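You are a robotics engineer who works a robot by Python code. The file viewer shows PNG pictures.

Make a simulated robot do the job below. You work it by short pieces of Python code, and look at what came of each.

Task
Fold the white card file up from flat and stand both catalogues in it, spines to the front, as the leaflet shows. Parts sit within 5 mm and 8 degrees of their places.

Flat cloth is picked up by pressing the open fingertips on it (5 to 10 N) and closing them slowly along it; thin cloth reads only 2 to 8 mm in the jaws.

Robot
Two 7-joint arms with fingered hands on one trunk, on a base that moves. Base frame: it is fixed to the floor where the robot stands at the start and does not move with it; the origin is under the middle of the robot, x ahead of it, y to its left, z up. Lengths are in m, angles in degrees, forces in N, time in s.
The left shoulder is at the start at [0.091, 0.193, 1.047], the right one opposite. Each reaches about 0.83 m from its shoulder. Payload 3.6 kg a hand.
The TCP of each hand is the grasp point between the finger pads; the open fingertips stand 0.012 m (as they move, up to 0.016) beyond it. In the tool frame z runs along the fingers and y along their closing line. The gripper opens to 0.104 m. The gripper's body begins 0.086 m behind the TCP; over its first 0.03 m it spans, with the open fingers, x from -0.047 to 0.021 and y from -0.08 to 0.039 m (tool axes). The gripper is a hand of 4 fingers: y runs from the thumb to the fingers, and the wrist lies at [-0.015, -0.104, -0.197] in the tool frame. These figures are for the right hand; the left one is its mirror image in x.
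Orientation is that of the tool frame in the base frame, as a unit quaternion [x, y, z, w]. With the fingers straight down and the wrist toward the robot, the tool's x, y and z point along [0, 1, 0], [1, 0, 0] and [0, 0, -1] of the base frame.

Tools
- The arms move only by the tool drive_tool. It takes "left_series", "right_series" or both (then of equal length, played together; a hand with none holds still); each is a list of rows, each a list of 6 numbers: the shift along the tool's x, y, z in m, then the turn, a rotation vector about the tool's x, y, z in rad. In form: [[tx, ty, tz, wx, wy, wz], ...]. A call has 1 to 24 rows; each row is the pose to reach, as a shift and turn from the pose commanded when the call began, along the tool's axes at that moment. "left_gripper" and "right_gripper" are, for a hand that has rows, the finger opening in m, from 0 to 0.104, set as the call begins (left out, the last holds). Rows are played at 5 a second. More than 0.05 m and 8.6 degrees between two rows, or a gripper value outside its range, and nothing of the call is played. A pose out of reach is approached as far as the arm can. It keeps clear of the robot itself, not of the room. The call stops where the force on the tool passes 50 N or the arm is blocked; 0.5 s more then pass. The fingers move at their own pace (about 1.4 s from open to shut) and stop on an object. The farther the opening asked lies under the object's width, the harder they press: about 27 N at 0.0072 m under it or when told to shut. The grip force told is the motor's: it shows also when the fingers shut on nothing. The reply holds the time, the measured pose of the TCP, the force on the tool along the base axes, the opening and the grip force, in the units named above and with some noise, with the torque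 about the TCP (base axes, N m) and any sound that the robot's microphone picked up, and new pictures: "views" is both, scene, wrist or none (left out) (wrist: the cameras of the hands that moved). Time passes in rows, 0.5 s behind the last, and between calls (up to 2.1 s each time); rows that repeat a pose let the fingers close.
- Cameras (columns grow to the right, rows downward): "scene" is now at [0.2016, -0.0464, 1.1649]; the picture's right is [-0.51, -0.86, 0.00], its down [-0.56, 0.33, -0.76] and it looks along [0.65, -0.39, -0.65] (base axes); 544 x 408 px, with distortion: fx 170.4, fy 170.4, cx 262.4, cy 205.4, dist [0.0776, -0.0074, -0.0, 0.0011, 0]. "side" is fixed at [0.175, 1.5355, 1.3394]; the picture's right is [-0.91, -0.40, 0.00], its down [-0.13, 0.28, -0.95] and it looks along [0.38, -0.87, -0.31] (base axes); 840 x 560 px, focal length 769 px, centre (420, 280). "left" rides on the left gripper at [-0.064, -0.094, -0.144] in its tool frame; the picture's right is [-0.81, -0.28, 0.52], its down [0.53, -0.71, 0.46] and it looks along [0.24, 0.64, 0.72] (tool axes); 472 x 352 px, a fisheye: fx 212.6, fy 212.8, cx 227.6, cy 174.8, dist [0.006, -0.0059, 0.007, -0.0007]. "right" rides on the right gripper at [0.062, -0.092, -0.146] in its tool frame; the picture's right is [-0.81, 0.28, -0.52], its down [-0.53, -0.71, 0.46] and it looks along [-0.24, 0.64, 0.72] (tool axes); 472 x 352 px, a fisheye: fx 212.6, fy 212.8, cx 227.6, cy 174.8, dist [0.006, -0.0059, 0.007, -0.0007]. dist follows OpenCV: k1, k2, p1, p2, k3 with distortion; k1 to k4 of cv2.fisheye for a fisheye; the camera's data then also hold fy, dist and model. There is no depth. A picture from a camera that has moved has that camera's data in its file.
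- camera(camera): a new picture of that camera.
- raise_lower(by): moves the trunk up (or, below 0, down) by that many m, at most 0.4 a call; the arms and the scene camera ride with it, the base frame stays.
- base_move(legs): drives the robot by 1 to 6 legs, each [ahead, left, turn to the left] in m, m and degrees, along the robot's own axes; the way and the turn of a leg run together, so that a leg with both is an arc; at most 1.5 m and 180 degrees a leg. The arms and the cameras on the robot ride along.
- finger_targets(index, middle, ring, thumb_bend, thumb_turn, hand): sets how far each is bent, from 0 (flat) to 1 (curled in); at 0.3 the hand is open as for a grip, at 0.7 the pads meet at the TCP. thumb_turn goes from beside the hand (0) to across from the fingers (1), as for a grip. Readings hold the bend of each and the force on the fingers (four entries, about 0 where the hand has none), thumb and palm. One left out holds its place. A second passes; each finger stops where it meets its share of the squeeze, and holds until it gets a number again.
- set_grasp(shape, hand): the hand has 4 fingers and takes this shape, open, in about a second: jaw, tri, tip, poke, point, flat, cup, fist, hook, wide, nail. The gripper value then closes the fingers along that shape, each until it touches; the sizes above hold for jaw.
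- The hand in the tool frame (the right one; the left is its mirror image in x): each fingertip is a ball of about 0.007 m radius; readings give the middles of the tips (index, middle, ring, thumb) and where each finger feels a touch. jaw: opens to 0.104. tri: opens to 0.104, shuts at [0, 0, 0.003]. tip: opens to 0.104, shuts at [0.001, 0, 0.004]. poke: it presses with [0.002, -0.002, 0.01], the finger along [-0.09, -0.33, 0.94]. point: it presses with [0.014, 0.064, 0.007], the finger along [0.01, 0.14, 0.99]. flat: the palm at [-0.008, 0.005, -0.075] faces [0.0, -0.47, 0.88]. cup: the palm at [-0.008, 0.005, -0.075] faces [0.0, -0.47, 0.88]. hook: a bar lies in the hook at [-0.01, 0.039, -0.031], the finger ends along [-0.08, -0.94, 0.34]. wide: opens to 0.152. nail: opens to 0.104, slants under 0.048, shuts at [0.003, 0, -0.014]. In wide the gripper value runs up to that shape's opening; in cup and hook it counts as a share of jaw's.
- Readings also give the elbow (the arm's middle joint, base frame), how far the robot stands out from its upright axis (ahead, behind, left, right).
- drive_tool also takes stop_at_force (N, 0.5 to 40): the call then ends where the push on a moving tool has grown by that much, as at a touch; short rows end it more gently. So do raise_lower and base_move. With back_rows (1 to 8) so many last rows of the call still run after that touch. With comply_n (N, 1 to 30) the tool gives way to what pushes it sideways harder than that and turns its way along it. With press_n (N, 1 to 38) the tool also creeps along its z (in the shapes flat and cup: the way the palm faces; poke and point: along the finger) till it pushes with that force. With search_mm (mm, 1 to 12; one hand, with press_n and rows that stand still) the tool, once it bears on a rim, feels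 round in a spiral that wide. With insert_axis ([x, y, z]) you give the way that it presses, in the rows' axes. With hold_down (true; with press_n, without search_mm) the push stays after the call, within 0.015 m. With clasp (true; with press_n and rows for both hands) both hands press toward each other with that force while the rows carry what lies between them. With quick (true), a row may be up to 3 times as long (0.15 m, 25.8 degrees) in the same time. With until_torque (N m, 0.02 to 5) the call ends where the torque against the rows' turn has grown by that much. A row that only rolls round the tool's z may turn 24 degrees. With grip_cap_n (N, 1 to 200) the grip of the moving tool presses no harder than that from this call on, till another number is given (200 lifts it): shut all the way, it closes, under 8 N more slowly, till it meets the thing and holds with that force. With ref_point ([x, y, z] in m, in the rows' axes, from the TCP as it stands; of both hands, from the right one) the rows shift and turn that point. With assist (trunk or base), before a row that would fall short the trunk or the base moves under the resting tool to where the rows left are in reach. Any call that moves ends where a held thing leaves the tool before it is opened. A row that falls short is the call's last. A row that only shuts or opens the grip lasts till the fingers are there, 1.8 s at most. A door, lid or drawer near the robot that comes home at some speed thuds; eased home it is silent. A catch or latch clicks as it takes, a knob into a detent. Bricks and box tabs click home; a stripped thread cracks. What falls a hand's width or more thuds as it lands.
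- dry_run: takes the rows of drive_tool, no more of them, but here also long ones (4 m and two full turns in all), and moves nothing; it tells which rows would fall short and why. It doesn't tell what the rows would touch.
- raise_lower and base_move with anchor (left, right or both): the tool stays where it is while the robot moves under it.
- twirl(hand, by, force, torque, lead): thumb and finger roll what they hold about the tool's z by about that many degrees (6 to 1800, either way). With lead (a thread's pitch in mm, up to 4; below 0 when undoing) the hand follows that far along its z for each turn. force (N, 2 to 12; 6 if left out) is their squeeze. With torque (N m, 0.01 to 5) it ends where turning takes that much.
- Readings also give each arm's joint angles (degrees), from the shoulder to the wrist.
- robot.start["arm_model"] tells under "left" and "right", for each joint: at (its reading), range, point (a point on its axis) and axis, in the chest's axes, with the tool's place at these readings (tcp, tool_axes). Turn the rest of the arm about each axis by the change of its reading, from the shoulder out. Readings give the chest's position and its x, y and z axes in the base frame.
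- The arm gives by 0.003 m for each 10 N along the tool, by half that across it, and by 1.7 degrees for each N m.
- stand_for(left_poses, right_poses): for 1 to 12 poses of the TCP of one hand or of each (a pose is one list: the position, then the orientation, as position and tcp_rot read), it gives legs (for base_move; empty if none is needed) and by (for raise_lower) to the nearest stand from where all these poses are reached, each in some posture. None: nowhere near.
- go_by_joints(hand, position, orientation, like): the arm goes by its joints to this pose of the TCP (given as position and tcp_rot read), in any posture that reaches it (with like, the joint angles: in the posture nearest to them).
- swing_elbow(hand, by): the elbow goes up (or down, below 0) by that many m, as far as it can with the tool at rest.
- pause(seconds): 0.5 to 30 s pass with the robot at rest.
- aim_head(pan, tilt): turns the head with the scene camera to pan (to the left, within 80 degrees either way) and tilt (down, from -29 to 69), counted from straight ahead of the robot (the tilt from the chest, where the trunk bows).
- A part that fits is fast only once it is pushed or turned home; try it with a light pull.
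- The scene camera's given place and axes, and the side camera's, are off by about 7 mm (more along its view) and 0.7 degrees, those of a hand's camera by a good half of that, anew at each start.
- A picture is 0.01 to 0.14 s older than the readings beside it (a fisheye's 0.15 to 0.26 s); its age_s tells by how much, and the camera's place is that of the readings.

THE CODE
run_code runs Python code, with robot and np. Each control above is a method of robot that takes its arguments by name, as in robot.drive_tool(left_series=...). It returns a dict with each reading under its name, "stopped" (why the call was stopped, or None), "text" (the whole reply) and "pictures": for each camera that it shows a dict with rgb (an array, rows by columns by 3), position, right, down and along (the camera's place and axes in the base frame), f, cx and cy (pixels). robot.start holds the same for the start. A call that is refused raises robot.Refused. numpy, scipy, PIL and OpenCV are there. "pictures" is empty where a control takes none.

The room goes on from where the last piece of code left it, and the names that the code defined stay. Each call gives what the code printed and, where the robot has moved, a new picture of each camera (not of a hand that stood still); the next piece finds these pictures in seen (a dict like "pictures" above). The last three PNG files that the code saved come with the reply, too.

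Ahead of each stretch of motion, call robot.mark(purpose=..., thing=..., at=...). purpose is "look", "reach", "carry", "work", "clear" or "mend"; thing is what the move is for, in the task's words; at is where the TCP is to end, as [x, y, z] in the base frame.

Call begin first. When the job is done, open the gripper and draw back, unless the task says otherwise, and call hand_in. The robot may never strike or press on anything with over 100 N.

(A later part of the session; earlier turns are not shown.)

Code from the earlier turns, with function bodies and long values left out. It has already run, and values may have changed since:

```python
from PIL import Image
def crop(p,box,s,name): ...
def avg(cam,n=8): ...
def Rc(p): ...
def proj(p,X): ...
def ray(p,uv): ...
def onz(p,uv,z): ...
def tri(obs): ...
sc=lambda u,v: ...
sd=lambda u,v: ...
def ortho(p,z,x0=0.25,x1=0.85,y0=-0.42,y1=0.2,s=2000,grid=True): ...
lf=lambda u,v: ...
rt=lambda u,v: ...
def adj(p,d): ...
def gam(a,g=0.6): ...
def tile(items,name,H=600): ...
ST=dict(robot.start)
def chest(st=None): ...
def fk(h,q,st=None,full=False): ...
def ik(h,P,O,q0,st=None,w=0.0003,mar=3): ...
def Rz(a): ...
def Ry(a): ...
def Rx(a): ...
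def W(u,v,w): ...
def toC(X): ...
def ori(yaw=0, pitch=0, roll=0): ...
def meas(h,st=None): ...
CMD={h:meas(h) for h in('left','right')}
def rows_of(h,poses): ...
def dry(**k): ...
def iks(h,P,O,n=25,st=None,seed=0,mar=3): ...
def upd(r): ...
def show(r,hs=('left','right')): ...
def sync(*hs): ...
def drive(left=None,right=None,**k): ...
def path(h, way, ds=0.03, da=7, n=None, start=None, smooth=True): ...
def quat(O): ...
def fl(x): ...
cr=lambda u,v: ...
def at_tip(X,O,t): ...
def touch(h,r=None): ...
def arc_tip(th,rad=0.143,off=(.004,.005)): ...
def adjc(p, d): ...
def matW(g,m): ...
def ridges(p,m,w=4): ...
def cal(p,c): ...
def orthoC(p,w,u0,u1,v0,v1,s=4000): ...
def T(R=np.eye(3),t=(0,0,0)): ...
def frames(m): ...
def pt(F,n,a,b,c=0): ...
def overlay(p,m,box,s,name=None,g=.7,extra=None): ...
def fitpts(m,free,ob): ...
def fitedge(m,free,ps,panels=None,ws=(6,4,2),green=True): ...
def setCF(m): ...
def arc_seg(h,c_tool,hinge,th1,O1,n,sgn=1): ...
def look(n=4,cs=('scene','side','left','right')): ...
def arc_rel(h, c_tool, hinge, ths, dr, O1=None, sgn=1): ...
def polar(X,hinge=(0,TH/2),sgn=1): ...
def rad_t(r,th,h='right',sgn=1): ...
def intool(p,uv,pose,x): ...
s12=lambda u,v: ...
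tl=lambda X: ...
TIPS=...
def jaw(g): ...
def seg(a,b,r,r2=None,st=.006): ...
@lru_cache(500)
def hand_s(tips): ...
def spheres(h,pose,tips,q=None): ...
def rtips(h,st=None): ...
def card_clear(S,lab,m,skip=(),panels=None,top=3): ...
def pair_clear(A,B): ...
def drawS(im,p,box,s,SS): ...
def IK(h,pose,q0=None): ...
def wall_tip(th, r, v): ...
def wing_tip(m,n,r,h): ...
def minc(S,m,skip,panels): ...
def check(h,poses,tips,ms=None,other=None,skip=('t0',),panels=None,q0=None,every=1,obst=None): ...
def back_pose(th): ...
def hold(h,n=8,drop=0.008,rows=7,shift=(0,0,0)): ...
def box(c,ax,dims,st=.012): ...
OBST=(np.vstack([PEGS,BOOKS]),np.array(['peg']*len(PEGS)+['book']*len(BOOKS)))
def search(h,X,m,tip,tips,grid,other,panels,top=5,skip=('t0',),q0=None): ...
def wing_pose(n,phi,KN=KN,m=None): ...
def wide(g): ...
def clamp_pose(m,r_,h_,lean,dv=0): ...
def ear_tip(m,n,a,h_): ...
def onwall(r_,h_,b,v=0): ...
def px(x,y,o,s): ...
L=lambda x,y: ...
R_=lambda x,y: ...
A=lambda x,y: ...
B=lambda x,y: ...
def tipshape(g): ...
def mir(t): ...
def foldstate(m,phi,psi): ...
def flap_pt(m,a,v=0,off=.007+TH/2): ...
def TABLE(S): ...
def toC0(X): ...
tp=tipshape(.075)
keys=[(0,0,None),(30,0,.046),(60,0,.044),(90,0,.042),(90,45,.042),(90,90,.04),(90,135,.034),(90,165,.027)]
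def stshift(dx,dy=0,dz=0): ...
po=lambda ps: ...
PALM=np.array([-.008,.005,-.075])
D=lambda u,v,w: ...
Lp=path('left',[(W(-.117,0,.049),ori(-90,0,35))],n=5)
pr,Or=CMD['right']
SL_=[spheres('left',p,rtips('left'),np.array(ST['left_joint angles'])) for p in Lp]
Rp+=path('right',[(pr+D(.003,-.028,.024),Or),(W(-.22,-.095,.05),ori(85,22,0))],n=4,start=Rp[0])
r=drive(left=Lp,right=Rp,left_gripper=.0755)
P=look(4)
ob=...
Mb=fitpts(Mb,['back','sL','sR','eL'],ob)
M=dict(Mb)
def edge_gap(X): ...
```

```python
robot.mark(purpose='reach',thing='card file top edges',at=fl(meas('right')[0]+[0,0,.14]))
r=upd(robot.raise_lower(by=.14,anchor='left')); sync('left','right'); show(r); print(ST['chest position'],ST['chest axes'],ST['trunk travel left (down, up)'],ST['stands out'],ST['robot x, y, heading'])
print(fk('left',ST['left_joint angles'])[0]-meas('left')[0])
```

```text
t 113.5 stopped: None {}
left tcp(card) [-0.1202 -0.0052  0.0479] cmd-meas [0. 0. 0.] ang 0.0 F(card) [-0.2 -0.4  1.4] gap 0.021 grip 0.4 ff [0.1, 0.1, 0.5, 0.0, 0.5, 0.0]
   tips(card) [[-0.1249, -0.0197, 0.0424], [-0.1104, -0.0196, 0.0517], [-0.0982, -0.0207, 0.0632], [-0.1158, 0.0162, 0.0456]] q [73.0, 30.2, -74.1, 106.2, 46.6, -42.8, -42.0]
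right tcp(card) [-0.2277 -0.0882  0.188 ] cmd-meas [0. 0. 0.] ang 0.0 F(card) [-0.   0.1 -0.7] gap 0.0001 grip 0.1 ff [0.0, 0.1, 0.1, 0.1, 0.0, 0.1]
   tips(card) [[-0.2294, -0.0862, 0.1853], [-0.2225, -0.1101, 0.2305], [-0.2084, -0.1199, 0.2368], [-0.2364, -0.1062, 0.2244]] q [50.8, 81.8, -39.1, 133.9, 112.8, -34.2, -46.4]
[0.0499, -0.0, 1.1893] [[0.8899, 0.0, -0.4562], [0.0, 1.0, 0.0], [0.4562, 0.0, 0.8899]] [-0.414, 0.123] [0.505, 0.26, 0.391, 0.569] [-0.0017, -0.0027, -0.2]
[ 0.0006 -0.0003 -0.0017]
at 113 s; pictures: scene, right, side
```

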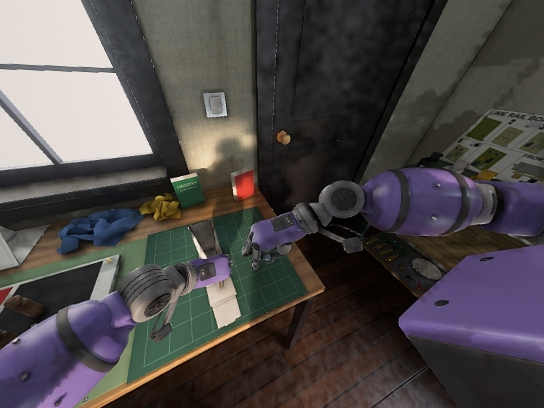

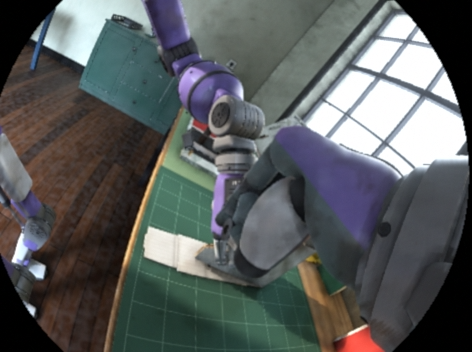

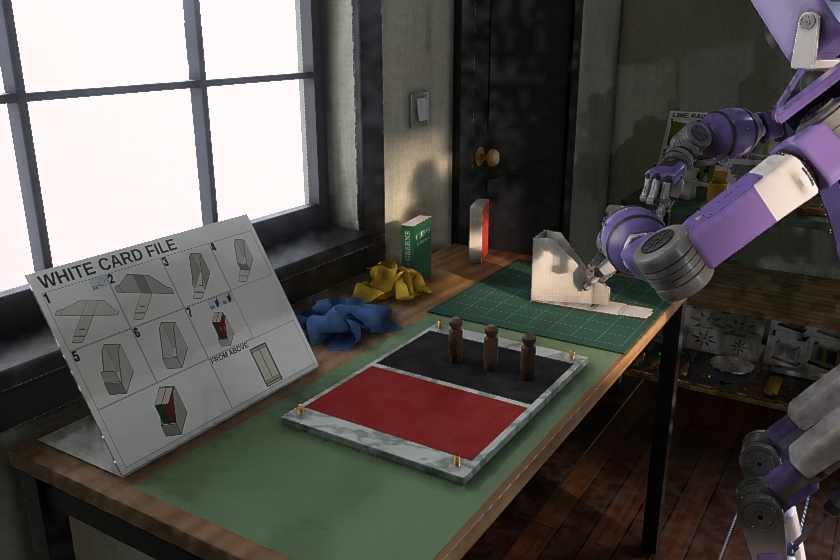

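```python
print(ST['left_shape'],ST['left_bend'],ST['left_fingertips'],touch('left'))
DR=.027
Md=dict(M,back=91,sL=90.3,sR=90.3,eL=90,eR=90); Md['x'],Md['y']=W(-DR,0,0)[:2]
def frontpath(oris,Md,tp):
    KP=[];KM=[]
    for (ph,psi,a),o in zip(keys,oris):
        m=foldstate(Md,ph,psi); X=flap_pt(m,a) if a else pt(frames(m),'flap',-.056-.0035,0,-.0073)
        KP.append(at_tip(X,ori(*o),mir(tp)[0])); KM.append(m)
    return KP,KM
for oris in ([(-70,10,58),(-66,12,52),(-60,15,45),(-52,18,35),(-42,18,25),(-32,14,18),(-24,8,14),(-18,2,14)],[(-72,15,58),(-72,15,52),(-70,15,45),(-62,18,33),(-48,18,25),(-32,14,18),(-22,8,16),(-15,2,16)],[(-45,25,55),(-42,25,52),(-40,25,45),(-36,25,33),(-30,22,25),(-24,16,18),(-18,8,16),(-15,2,16)]):
    KP,KM=frontpath(oris,Md,tp); q=np.array(ST['left_joint angles']); print()
    for ps,m in zip(KP,KM):
        q,e,a,pts=ik('left',ps[0],ps[1],q,mar=2); S=spheres('left',ps,tp)
        print('  ',e<.002 and a<1,q.round(0).astype(int),'wrist',pts[5].round(2),'elb',pts[3].round(2),card_clear(*S,m,skip=('t0',),top=2),round(TABLE(S[0]).min()*1000))
for yw in(90,80,70):
    RT=at_tip(W(-DR-.03,-.005,.146),ori(yw,28,0),PALM); print(yw,IK('right',RT)[:2])
```

```text
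wide [0.64, 0.65, 0.65, 0.59, 1.0] [[-0.0058, 0.0149, 0.0028], [0.0114, 0.0133, 0.0034], [0.028, 0.0131, 0.001], [0.0004, -0.0218, 0.003]] [None, None, [-0.0982, -0.0144, 0.063], [-0.114, 0.0093, 0.0449]]

   True [ 30  39 -84 121 -66 -54  24] wrist [0.11 0.08 0.85] elb [0.08 0.36 0.92] [('mat', (-26, 't3')), ('flap', (7, 'f0'))] 6
   True [ 34  39 -82 133 -50 -60  15] wrist [0.14 0.08 0.92] elb [0.1  0.37 0.92] [('flap', (-2, 'f0')), ('mat', (25, 't3'))] 36
   True [ 40  36 -76 138 -35 -66  13] wrist [0.18 0.07 0.97] elb [0.13 0.35 0.92] [('flap', (2, 'f0')), ('rim', (51, 'f0'))] 61
   True [ 46  32 -68 135 -19 -68  17] wrist [0.23 0.06 0.99] elb [0.17 0.33 0.92] [('flap', (7, 'f0')), ('rim', (49, 'f0'))] 72
   True [ 48  27 -62 130 -11 -71  21] wrist [0.27 0.05 1.  ] elb [0.18 0.31 0.91] [('flap', (14, 'f0')), ('sR', (33, 'f0'))] 65
   True [ 48  21 -60 122  -9 -75  25] wrist [0.3  0.03 0.99] elb [0.19 0.28 0.9 ] [('sL', (13, 'f2')), ('flap', (15, 'f0'))] 42
   True [ 46  16 -59 118  -9 -82  29] wrist [0.3  0.   0.98] elb [0.18 0.25 0.9 ] [('sL', (0, 'f2')), ('rim', (7, 'f1'))] 22
   True [ 45  10 -57 117 -12 -92  28] wrist [ 0.3  -0.02  0.99] elb [0.18 0.22 0.89] [('flap', (4, 'f0')), ('rim', (5, 'f0'))] 24

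   True [ 27  40 -81 118 -74 -47  34] wrist [0.12 0.1  0.84] elb [0.07 0.37 0.92] [('mat', (-34, 't3')), ('flap', (8, 'f0'))] 6
   True [ 36  44 -82 132 -51 -50  21] wrist [0.15 0.1  0.91] elb [0.11 0.39 0.94] [('flap', (-2, 'f0')), ('mat', (20, 't3'))] 27
   True [ 48  44 -79 138 -27 -55  14] wrist [0.2  0.1  0.97] elb [0.16 0.39 0.95] [('flap', (3, 'f0')), ('rim', (52, 'f0'))] 61
   True [ 57  41 -73 135  -7 -56  19] wrist [0.26 0.1  0.99] elb [0.2  0.38 0.97] [('flap', (7, 'f0')), ('rim', (50, 'f0'))] 72
   True [ 57  34 -69 130  -5 -65  25] wrist [0.28 0.07 1.  ] elb [0.21 0.34 0.95] [('flap', (14, 'f0')), ('sR', (33, 'f0'))] 65
   True [ 54  24 -66 122  -7 -76  33] wrist [0.3  0.03 0.99] elb [0.21 0.29 0.92] [('sL', (13, 'f2')), ('flap', (15, 'f0'))] 42
   True [ 52  17 -66 118 -10 -86  37] wrist [ 0.29 -0.01  0.98] elb [0.21 0.26 0.91] [('sL', (3, 'f2')), ('front', (8, 'f1'))] 22
   True [ 51  11 -64 115 -11 -96  37] wrist [ 0.29 -0.03  0.99] elb [0.2  0.22 0.9 ] [('flap', (4, 'f0')), ('front', (6, 'f1'))] 24

   True [ 24  24 -86 106 -84 -76  47] wrist [0.07 0.01 0.81] elb [0.05 0.29 0.88] [('mat', (-48, 't3')), ('flap', (5, 'f0'))] 6
   True [ 26  23 -83 118 -77 -77  36] wrist [0.09 0.   0.88] elb [0.06 0.29 0.88] [('flap', (-5, 'f0')), ('mat', (5, 't3'))] 41
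   True [ 30  23 -78 128 -62 -76  28] wrist [0.14 0.01 0.93] elb [0.09 0.29 0.88] [('flap', (1, 'f0')), ('mat', (46, 't3'))] 50
   True [ 37  23 -69 131 -41 -75  27] wrist [0.2  0.02 0.97] elb [0.13 0.29 0.89] [('flap', (6, 'f0')), ('rim', (49, 'f0'))] 62
   True [ 41  19 -63 127 -29 -76  27] wrist [0.25 0.01 0.98] elb [0.15 0.27 0.89] [('flap', (14, 'f0')), ('sR', (32, 'f0'))] 59
   True [ 43  15 -58 121 -20 -79  28] wrist [0.28 0.   0.98] elb [0.17 0.25 0.89] [('flap', (15, 'f0')), ('sL', (16, 'f2'))] 38
   True [ 43  10 -57 116 -19 -86  29] wrist [ 0.29 -0.02  0.98] elb [0.17 0.22 0.88] [('sL', (4, 'f2')), ('front', (8, 'f1'))] 22
   True [ 41   5 -55 115 -19 -94  26] wrist [ 0.29 -0.03  0.99] elb [0.16 0.2  0.88] [('flap', (4, 'f0')), ('front', (6, 'f1'))] 24
90 (array([ 70.0161,  33.5255, -50.8448,  76.5916, 112.5337, -56.9612, -74.6336]), np.True_)
80 (array([ 67.2063,  37.0935, -51.8558,  84.6611, 107.0351, -44.7757, -64.223 ]), np.True_)
70 (array([ 65.5895,  40.0993, -54.2233,  91.7166,  96.0667, -33.0972, -48.7517]), np.True_)
at 113 s; pictures: none, as the robot has not moved
```

```python
SLn=spheres('left',meas('left'),rtips('left'),np.array(ST['left_joint angles']))
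for t in(TIPS['open'],[[.008,.09,-.012],[-.012,.09,-.012],[-.03,.09,-.015],[.04,-.04,-.02]],[[.01,.106,-.035],[-.012,.106,-.035],[-.035,.104,-.038],[.045,-.02,-.03]]):
    print(pair_clear(spheres('right',meas('right'),np.array(t)),SLn))
robot.mark(purpose='reach',thing='card file top edges',at=fl(RT[0]))
r=upd(robot.set_grasp(shape='flat',hand='right')); show(r); print(r['right_bend'],r['right_fingertips'])
P=look(4)
Image.fromarray(gam(P['right']['rgb'],.8)).resize((944,704),Image.BICUBIC).save('a.png')
overlay(P['side'],None,(600,100,760,240),6,'b.png');
overlay(P['scene'],None,(170,180,350,320),6,'c.png');
```

```text
(61, 't2', 'palm')
(60, 't1', 'adapter')
(66, 't0', 'wrist')
t 114.3 stopped: None {}
left tcp(card) [-0.1193 -0.0053  0.0476] cmd-meas [-0.0009  0.0001  0.0003] ang 0.2 F(card) [-0.   0.1  0.5] gap 0.021 grip 0.4 ff [0.0, 0.1, 0.5, 0.0, 0.4, 0.0]
   tips(card) [[-0.124, -0.0198, 0.0421], [-0.1095, -0.0198, 0.0514], [-0.0973, -0.0208, 0.0629], [-0.1148, 0.0161, 0.0452]] q [73.1, 30.2, -74.0, 106.3, 46.6, -42.9, -41.9]
right tcp(card) [-0.2289 -0.0891  0.1899] cmd-meas [ 0.0011  0.0009 -0.0019] ang 0.2 F(card) [0.5 0.4 0. ] gap 0.0001 grip 0.0 ff [0.0, 0.0, 0.0, 0.0, 0.1, 0.0]
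   tips(card) [[-0.2233, -0.0105, 0.241], [-0.2012, -0.0046, 0.2407], [-0.1817, -0.0178, 0.2421], [-0.2638, -0.0478, 0.2534]] q [50.9, 81.9, -39.1, 134.0, 112.8, -34.2, -46.3]
[0.03, 0.04, 0.04, 0.34, 0.23] [[0.0095, 0.0916, -0.0182], [-0.011, 0.1008, -0.0143], [-0.0327, 0.0927, -0.0191], [0.0423, 0.0551, -0.0461]]
at 114 s; pictures: scene, side, a.png, b.png, c.png
```

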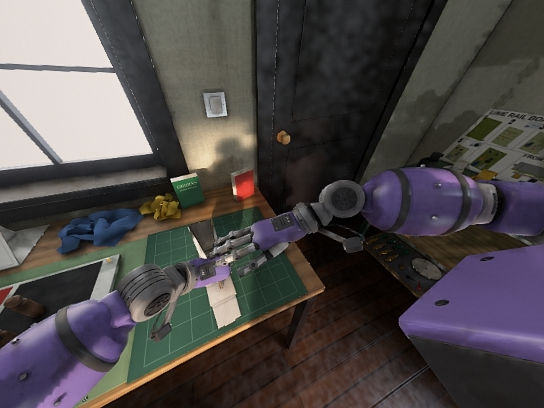

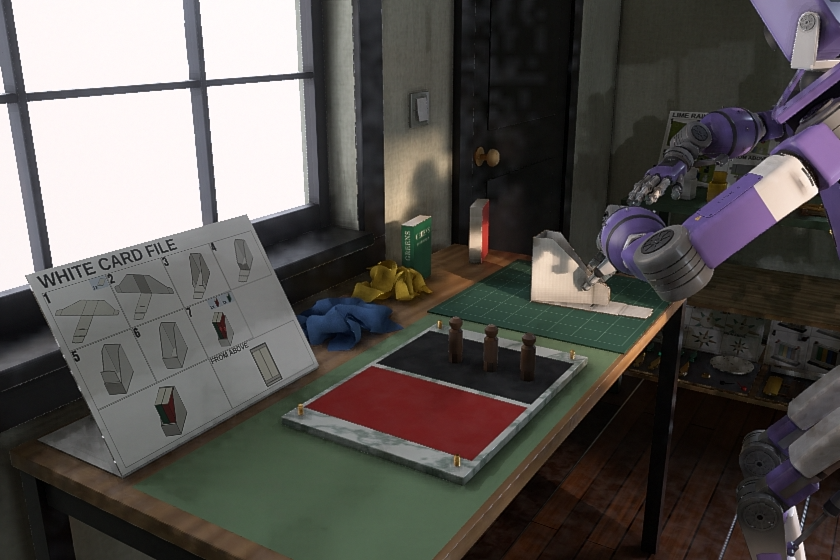

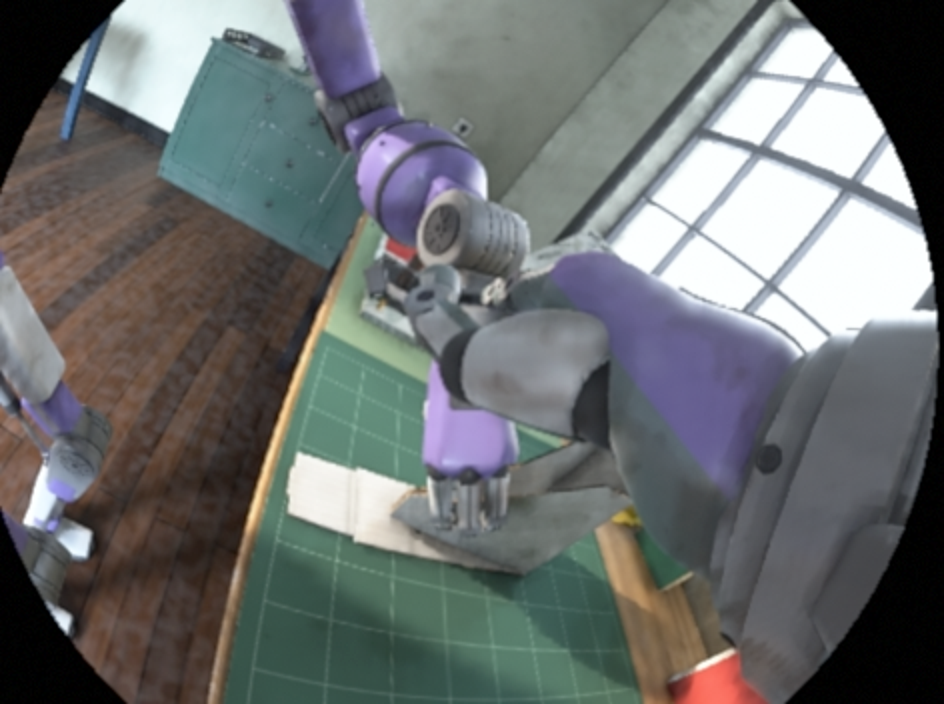

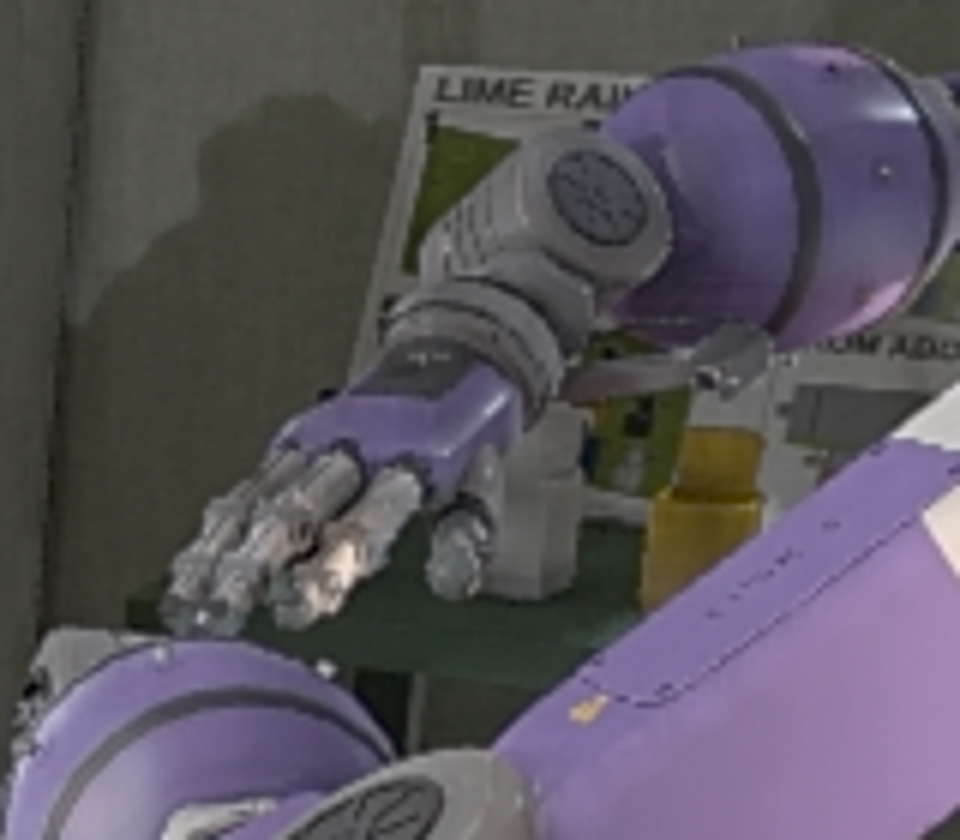

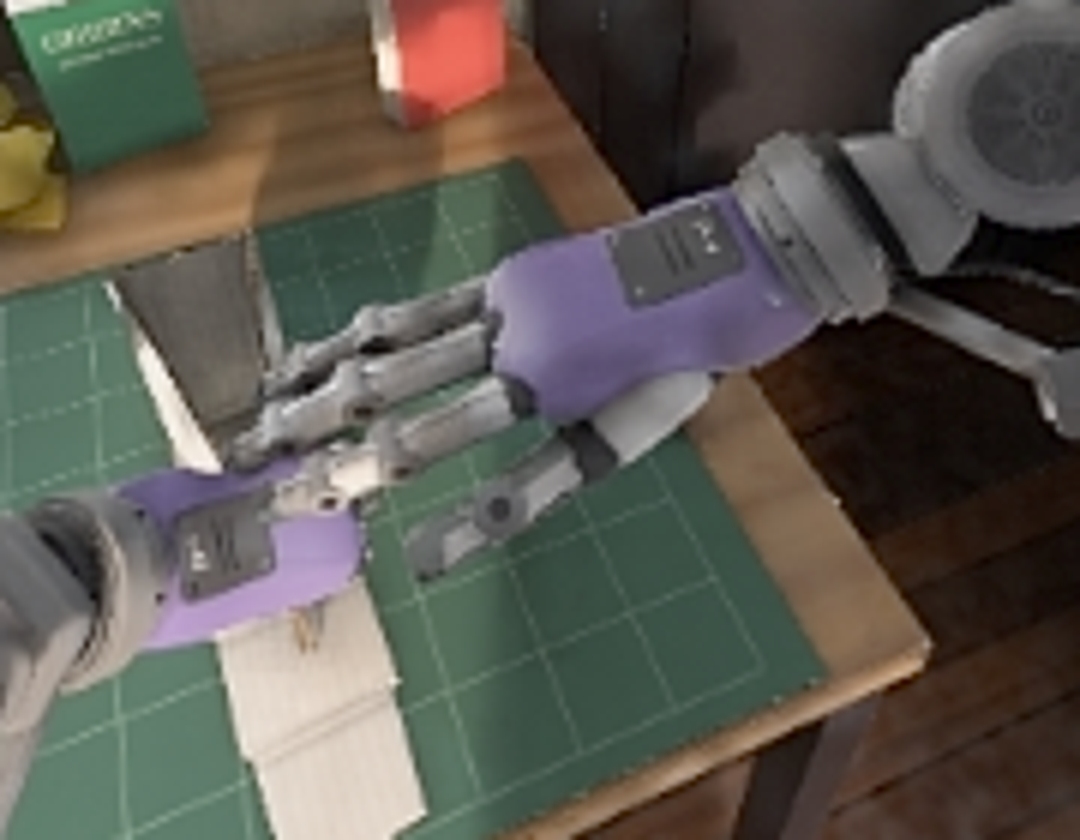

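```python
def flat_s(pose,q=None):
    S=[];lab=[]
    def add(s,l): S.append(s); lab.extend([l]*len(s))
    for i,(mc,t) in enumerate(zip([(.004,.028,-.080),(-.014,.034,-.075),(-.033,.028,-.081)],[[0.0095,0.0916,-0.0182],[-0.011,0.1008,-0.0143],[-0.0327,0.0927,-0.0191]])): add(seg(mc,t,.011,.008),'f%d'%i)
    add(seg((.012,-.025,-.098),(.032,.012,-.075),.016,.012),'th'); add(seg((.032,.012,-.075),(.0423,.0551,-.0461),.011,.008),'th')
    for x in(.006,-.012,-.031): add(seg((x,.02,-.085),(x*.8-.002,-.045,-.122),.016,.021),'palm')
    add(seg((-.013,-.058,-.135),(-.014,-.08,-.162),.034),'adapter'); add(seg((-.015,-.104,-.197),(-.015,-.104,-.1971),.048),'wrist')
    add(seg((.06,-.094,-.15),(.066,-.106,-.168),.018),'cam'); add(seg((.015,-.075,-.155),(.06,-.1,-.165),.009),'cam')
    S=np.vstack(S); S[:,:3]=pose[0]+S[:,:3]@pose[1].T; return S,np.array(lab)
Q=np.array([-.011,.033,-.061])
def top_pose(du=0,dw=0,o=(88,27,-5),u=-.031): return at_tip(W(du+u,.0365,.1475+dw),ori(*o),Q)
RT=top_pose(-DR); SRt=flat_s(RT); print(card_clear(*SRt,Md,top=4),pair_clear(SRt,OBST),IK('right',RT)[:2])
KP,KM=frontpath([(-72,15,58),(-72,15,52),(-70,15,45),(-62,18,33),(-48,20,25),(-32,20,18),(-22,10,16),(-15,2,16)],Md,tp)
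print([pair_clear(spheres('left',k,tp),SRt) for k in KP])
pl,Ol=CMD['left']
Lp=path('left',[(pl+D(-.006,.002,0),Ol),(pl+D(-DR-.001,.003,-.001),Ol)],n=8)
Rp=path('right',[(top_pose(-DR-.05,.05)[0]+D(0,-.02,0),ori(87,25,-3)),top_pose(-DR,.016)],n=8)
for a,b in zip(Lp,Rp):
    S=flat_s(b); print(toC(b[0]).round(3),pair_clear(S,spheres('left',a,rtips('left'))),card_clear(*S,M,top=1),card_clear(*S,Md,top=1))
dry(left=Lp,right=Rp);
```

```text
[('sR', (-2, 'palm')), ('sL', (0, 'f0')), ('back', (3, 'f2')), ('eL', (96, 'th'))] (97, 'wrist', 'peg') (array([ 68.498 ,  35.5656, -52.4492,  83.6995, 106.9231, -47.9339, -70.0715]), np.True_)
[(212, 'f2', 'th'), (165, 'f2', 'th'), (115, 't0', 'th'), (59, 'f2', 'th'), (27, 'f2', 'th'), (23, 'f2', 'th'), (31, 'f2', 'th'), (36, 'f2', 'th')]
[-0.208 -0.07   0.178] (37, 'f1', 'adapter') [('sL', (139, 'f2'))] [('sL', (121, 'f2'))]
[-0.188 -0.052  0.167] (23, 'f0', 'adapter') [('sL', (118, 'f2'))] [('sL', (98, 'f2'))]
[-0.169 -0.034  0.157] (11, 'f0', 'adapter') [('sL', (100, 'f2'))] [('sL', (78, 'f2'))]
[-0.149 -0.017  0.146] (13, 'f0', 'adapter') [('sL', (85, 'f2'))] [('sL', (62, 'f2'))]
[-0.129  0.001  0.136] (8, 'th', 'adapter') [('sL', (71, 'f2'))] [('sL', (51, 'f2'))]
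[-0.109  0.017  0.124] (11, 'th', 'palm') [('sL', (55, 'f2'))] [('sL', (41, 'f2'))]
[-0.086  0.026  0.109] (29, 'th', 'palm') [('sL', (35, 'f2'))] [('sL', (29, 'f2'))]
[-0.064  0.035  0.094] (50, 'th', 'palm') [('sR', (16, 'palm'))] [('sR', (11, 'th'))]
every row is in reach
left fingertips at the last pose, as now bent (base frame): [[0.44, -0.07, 0.805], [0.455, -0.071, 0.814], [0.467, -0.074, 0.826], [0.452, -0.036, 0.808]]
right fingertips at the last pose, as now bent (base frame): [[0.531, 0.046, 0.917], [0.553, 0.053, 0.918], [0.573, 0.04, 0.922], [0.49, 0.008, 0.922]]
at 114 s; pictures: scene, side
```

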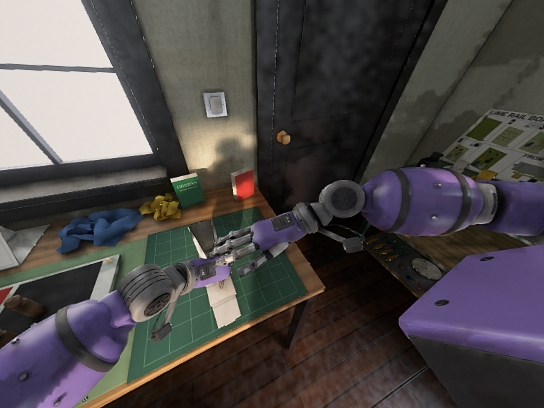

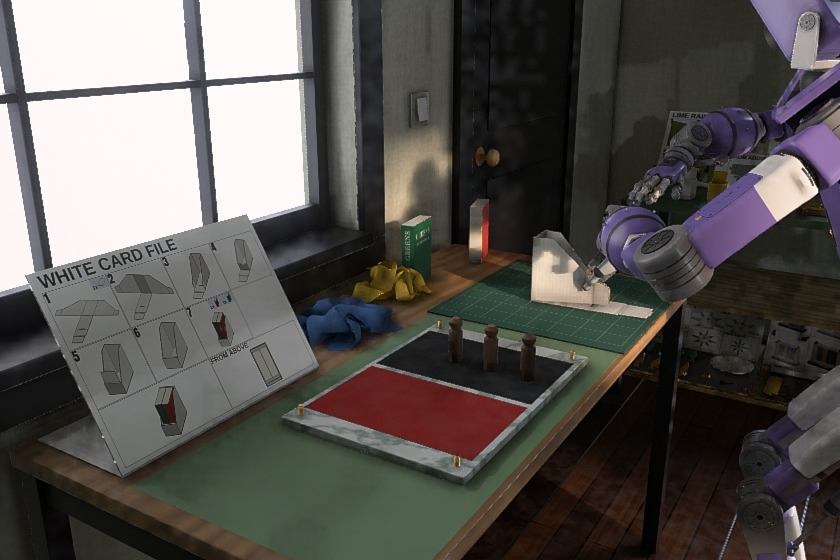

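```python
Rp=path('right',[(W(-.12,-.05,.17),ori(86,24,-3)),(W(-.07,.0,.135),ori(88,26,-5)),top_pose(-DR,.022)],n=8)
print([pair_clear(flat_s(b),spheres('left',a,rtips('left')))[0] for a,b in zip(Lp,Rp)])
robot.mark(purpose='carry',thing='card file',at=fl(Lp[-1][0]))
r=drive(left=Lp,right=Rp,left_gripper=.079); show(r); print(r['left_bend'],r['left_fingertips'],touch('left'))
P=look(4)
Mb=dict(M); Mb['x'],Mb['y']=Md['x'],Md['y']
Mb=fitedge(Mb,['x','y','yaw'],[P['left'],P['scene'],P['side']],['base','front','flap'])
overlay(P['left'],Mb,(40,20,472,352),2.7,'a.png');
overlay(P['side'],Mb,(510,170,700,340),6,'b.png');
```

```text
[47, 43, 45, 53, 46, 47, 48, 51]
t 116.6 stopped: None {}
left tcp(card) [-0.1464 -0.0027  0.0473] cmd-meas [-0.0018  0.0005 -0.0004] ang 0.2 F(card) [-0.2  0.6 -0.1] gap 0.0754 grip 2.6 ff [0.3, 0.1, 0.1, 0.0, 0.3, 0.0]
   tips(card) [[-0.1538, -0.0454, 0.0403], [-0.1403, -0.0485, 0.0506], [-0.1283, -0.047, 0.0635], [-0.1398, 0.0371, 0.0441]] q [69.9, 32.5, -73.6, 112.2, 41.8, -44.5, -38.4]
right tcp(card) [-0.0636  0.0344  0.1011] cmd-meas [-0.0001  0.001  -0.0016] ang 0.5 F(card) [-0.1 -0.3  0.5] gap 0.0001 grip 0.1 ff [0.0, 0.0, 0.1, 0.1, 0.0, 0.1]
   tips(card) [[-0.0734, 0.1093, 0.1605], [-0.0517, 0.1206, 0.166], [-0.0308, 0.1075, 0.169], [-0.1073, 0.0676, 0.1652]] q [67.1, 34.9, -46.6, 87.0, 101.4, -52.0, -64.5]
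[0.42, 0.42, 0.44, 0.41, 0.99] [[-0.0064, 0.0432, 0.0044], [0.0108, 0.0448, 0.0039], [0.0278, 0.0421, 0.0], [0.0001, -0.0403, 0.0037]] [[-0.1531, -0.0391, 0.0408], None, None, [-0.1388, 0.0301, 0.0435]]
edges [44, 38, 43] med 0.23 {'x': 0.5647, 'y': -0.0669, 'yaw': -5.0}
at 117 s; pictures: scene, right, left, side, a.png, b.png
```

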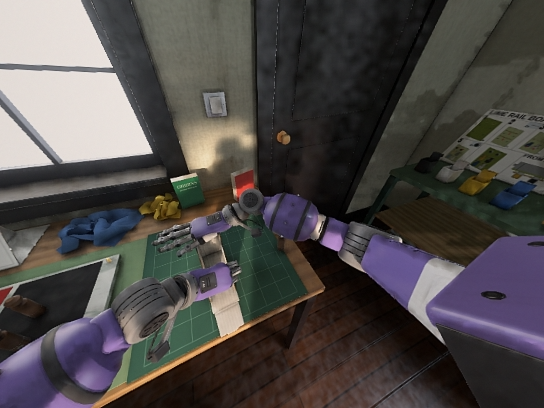

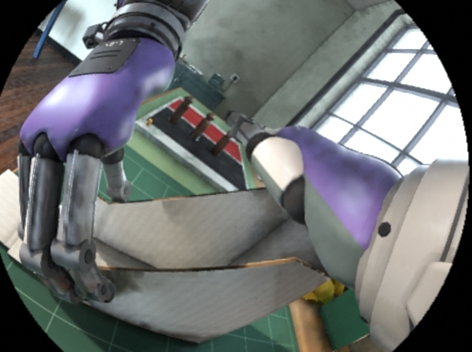

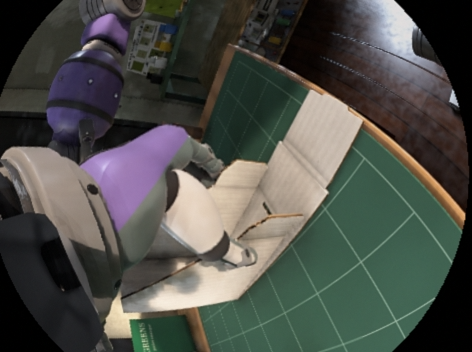

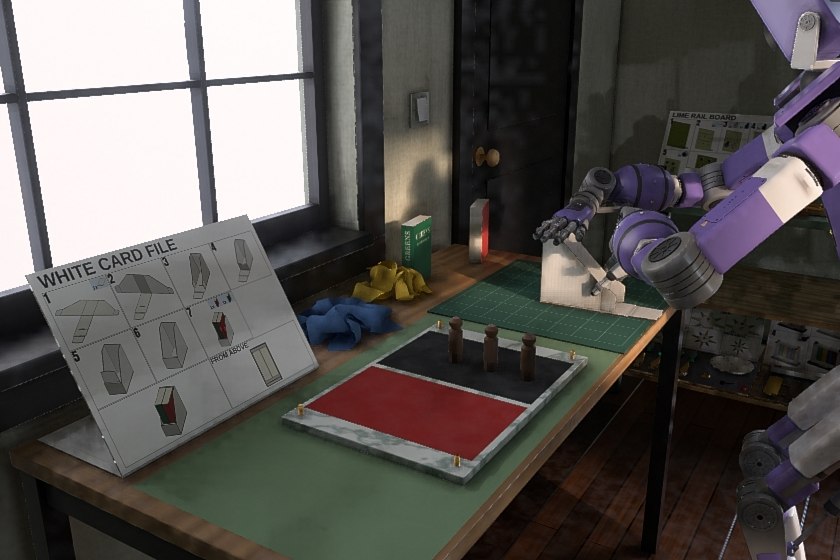

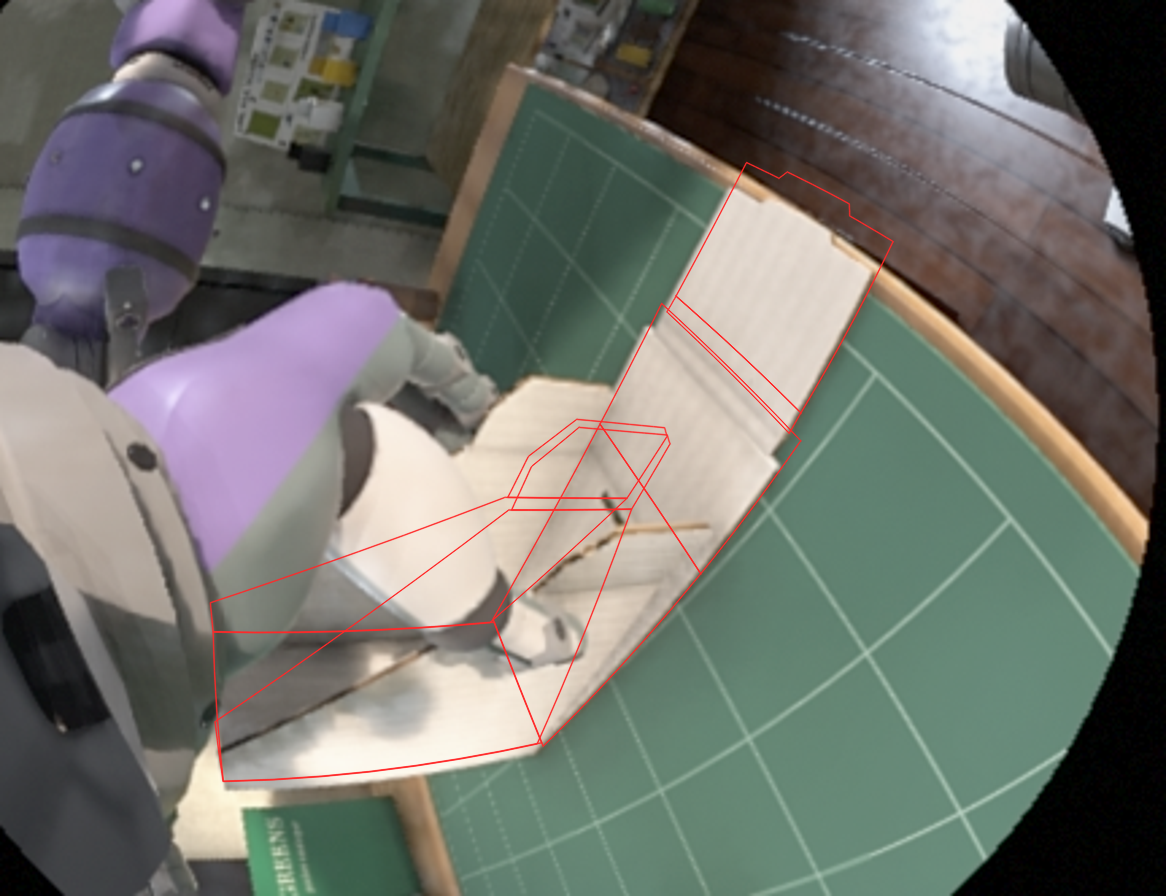

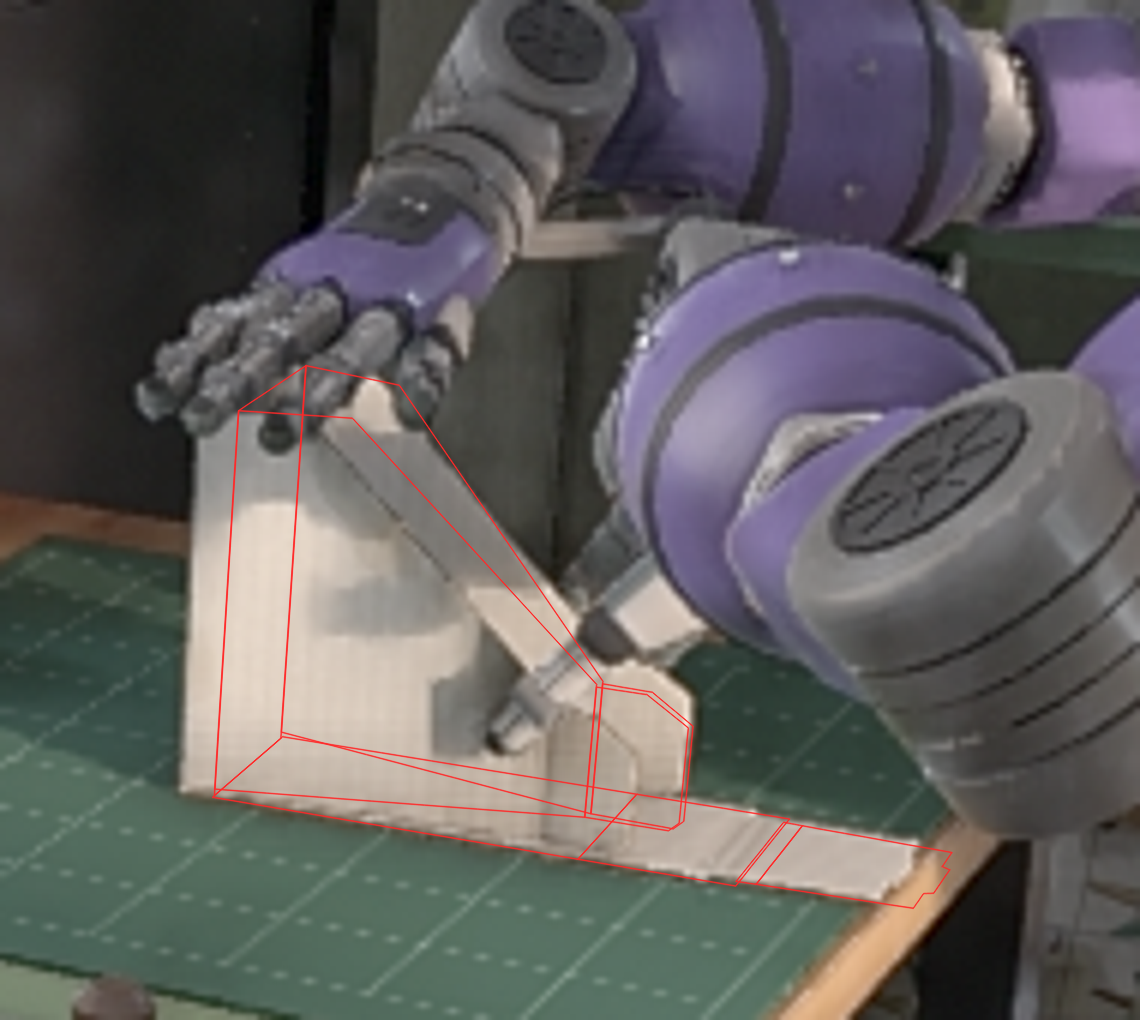

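```python
Mb=dict(Mb,sL=91,sR=90,back=90,eL=-12,eR=-10); Mb['x'],Mb['y']=W(-.017,.001,0)[:2]
P=look(5)
Mb=fitedge(Mb,['x','y','yaw'],[P['left'],P['scene'],P['side']],['base','front','flap'],ws=(4,3,2))
Mb=fitedge(Mb,['back','sL','sR'],[P['right'],P['left'],P['side']],['sL','sR','eR'],ws=(5,3,2))
overlay(P['left'],Mb,(100,40,472,352),3,'a.png');
overlay(P['right'],Mb,(0,100,400,352),3,'b.png');
rr=robot.camera(camera='left'); print({k:v for k,v in rr.items() if k!='pictures'})
```

```text
edges [45, 36, 41] med 0.23 {'x': 0.5653, 'y': -0.0669, 'yaw': -4.9}
edges [19, 22, 17] med 0.26 {'back': 91.9, 'sL': 90.0, 'sR': 90.7}
{'stopped': None, 'text': 'taken', 'taken': ''}
at 117 s; pictures: a.png, b.png
```

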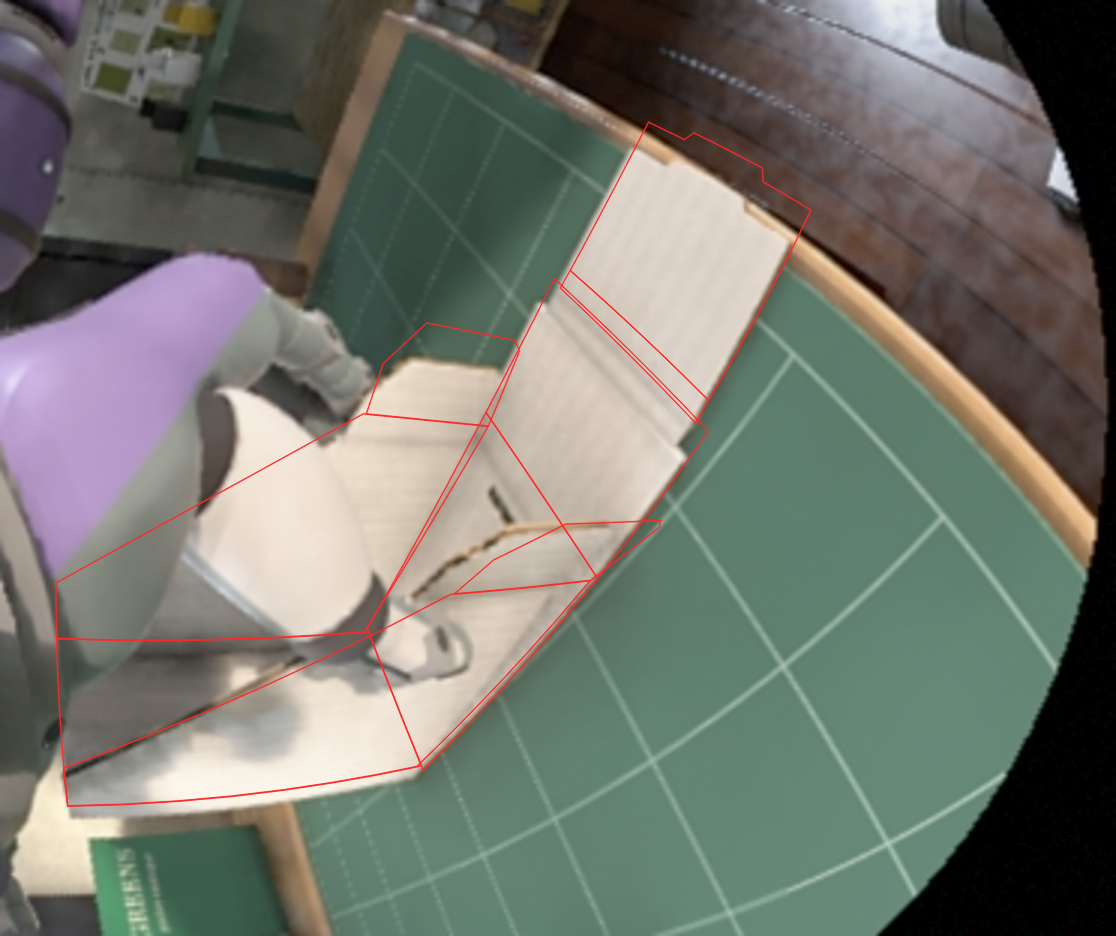

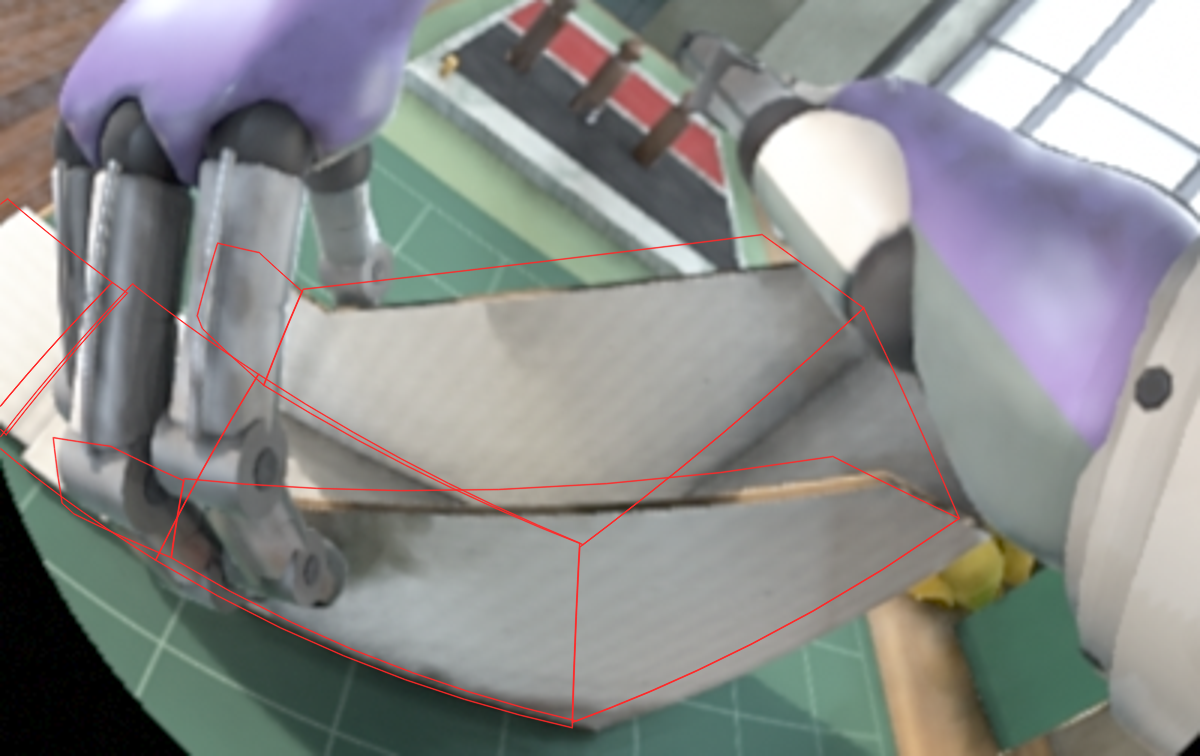

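```python
L=lambda x,y:px(x,y,(100,40),3); R_=lambda x,y:px(x,y,(0,100),3)
ob=[(P['left'],('front',-.0555,.0385,.001),L(686,457)),(P['left'],('front',-.0555,-.0385,.001),L(541,305)),(P['left'],('flap',-.053,.031,.001),L(792,237)),(P['left'],('flap',-.053,-.031,.001),L(635,150)),(P['left'],('base',0,.0385),L(420,773)),
(P['left'],('sL',.054,.132),L(410,598)),(P['left'],('eL',.043,.0335),L(505,530)),(P['left'],('eL',.007,.0335),L(608,526)),(P['left'],('eR',.043,-.0335),L(410,360)),(P['left'],('sL',.146,0),L(70,816)),
(P['right'],('sL',.146,.04),R_(800,264)),(P['right'],('sL',.054,.132),R_(330,310)),(P['right'],('sR',.146,-.04),R_(885,476)),(P['right'],('base',0,-.0385),R_(592,728))]
Mb=fitpts(Mb,['x','y','yaw','back','sL','sR','eL','eR'],ob); print(Mb)
overlay(P['left'],Mb,(100,40,472,352),3,'a.png');
overlay(P['right'],Mb,(0,100,400,352),3,'b.png');
M=dict(Mb); setCF(M); show(ST|{'stopped':None}); print(touch('left'),'tab to edge',edge_gap(W(-.254,0,0)))
```

```text
res [ 0.7 -0.  -0.1 -1.6  0.1  0.9 -0.3 -1.4 -1.5  1.4 -0.4  0.3  1.4 -0.1  1.7 -1.1 -0.7  0.3 -0.1  0.3  1.3 -0.5 -0.3  0.8  0.5 -0.2  0.5  1. ]
{'x': 0.5738161443643586, 'y': -0.06726164247386916, 'yaw': -4.8719006102936335, 'back': 89.87040627888624, 'sL': 93.07608573005253, 'sR': 90.87288578525535, 'eL': -13.411870010333887, 'eR': 2.6371306695102352, 'front': 0, 'r1': 0, 'r2': 0}
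t 116.6 stopped: None {}
left tcp(card) [-0.1271  0.0001  0.0473] cmd-meas [-0.0018  0.0005 -0.0004] ang 0.2 F(card) [-0.2  0.6 -0.1] gap 0.0754 grip 2.6 ff [0.3, 0.1, 0.1, 0.0, 0.3, 0.0]
   tips(card) [[-0.1354, -0.0425, 0.0403], [-0.1218, -0.0458, 0.0506], [-0.1099, -0.0445, 0.0635], [-0.1197, 0.0397, 0.0441]] q [69.9, 32.5, -73.6, 112.2, 41.8, -44.5, -38.4]
right tcp(card) [-0.0436  0.0356  0.1011] cmd-meas [-0.0001  0.001  -0.0016] ang 0.5 F(card) [-0.1 -0.3  0.5] gap 0.0001 grip 0.1 ff [0.0, 0.0, 0.1, 0.1, 0.0, 0.1]
   tips(card) [[-0.052, 0.1107, 0.1605], [-0.03, 0.1216, 0.166], [-0.0094, 0.1081, 0.169], [-0.0867, 0.0696, 0.1652]] q [67.1, 34.9, -46.6, 87.0, 101.4, -52.0, -64.5]
[[-0.1345, -0.0361, 0.0408], None, None, [-0.1188, 0.0328, 0.0435]] tab to edge -0.0018977517930182652
at 117 s; pictures: a.png, b.png
```

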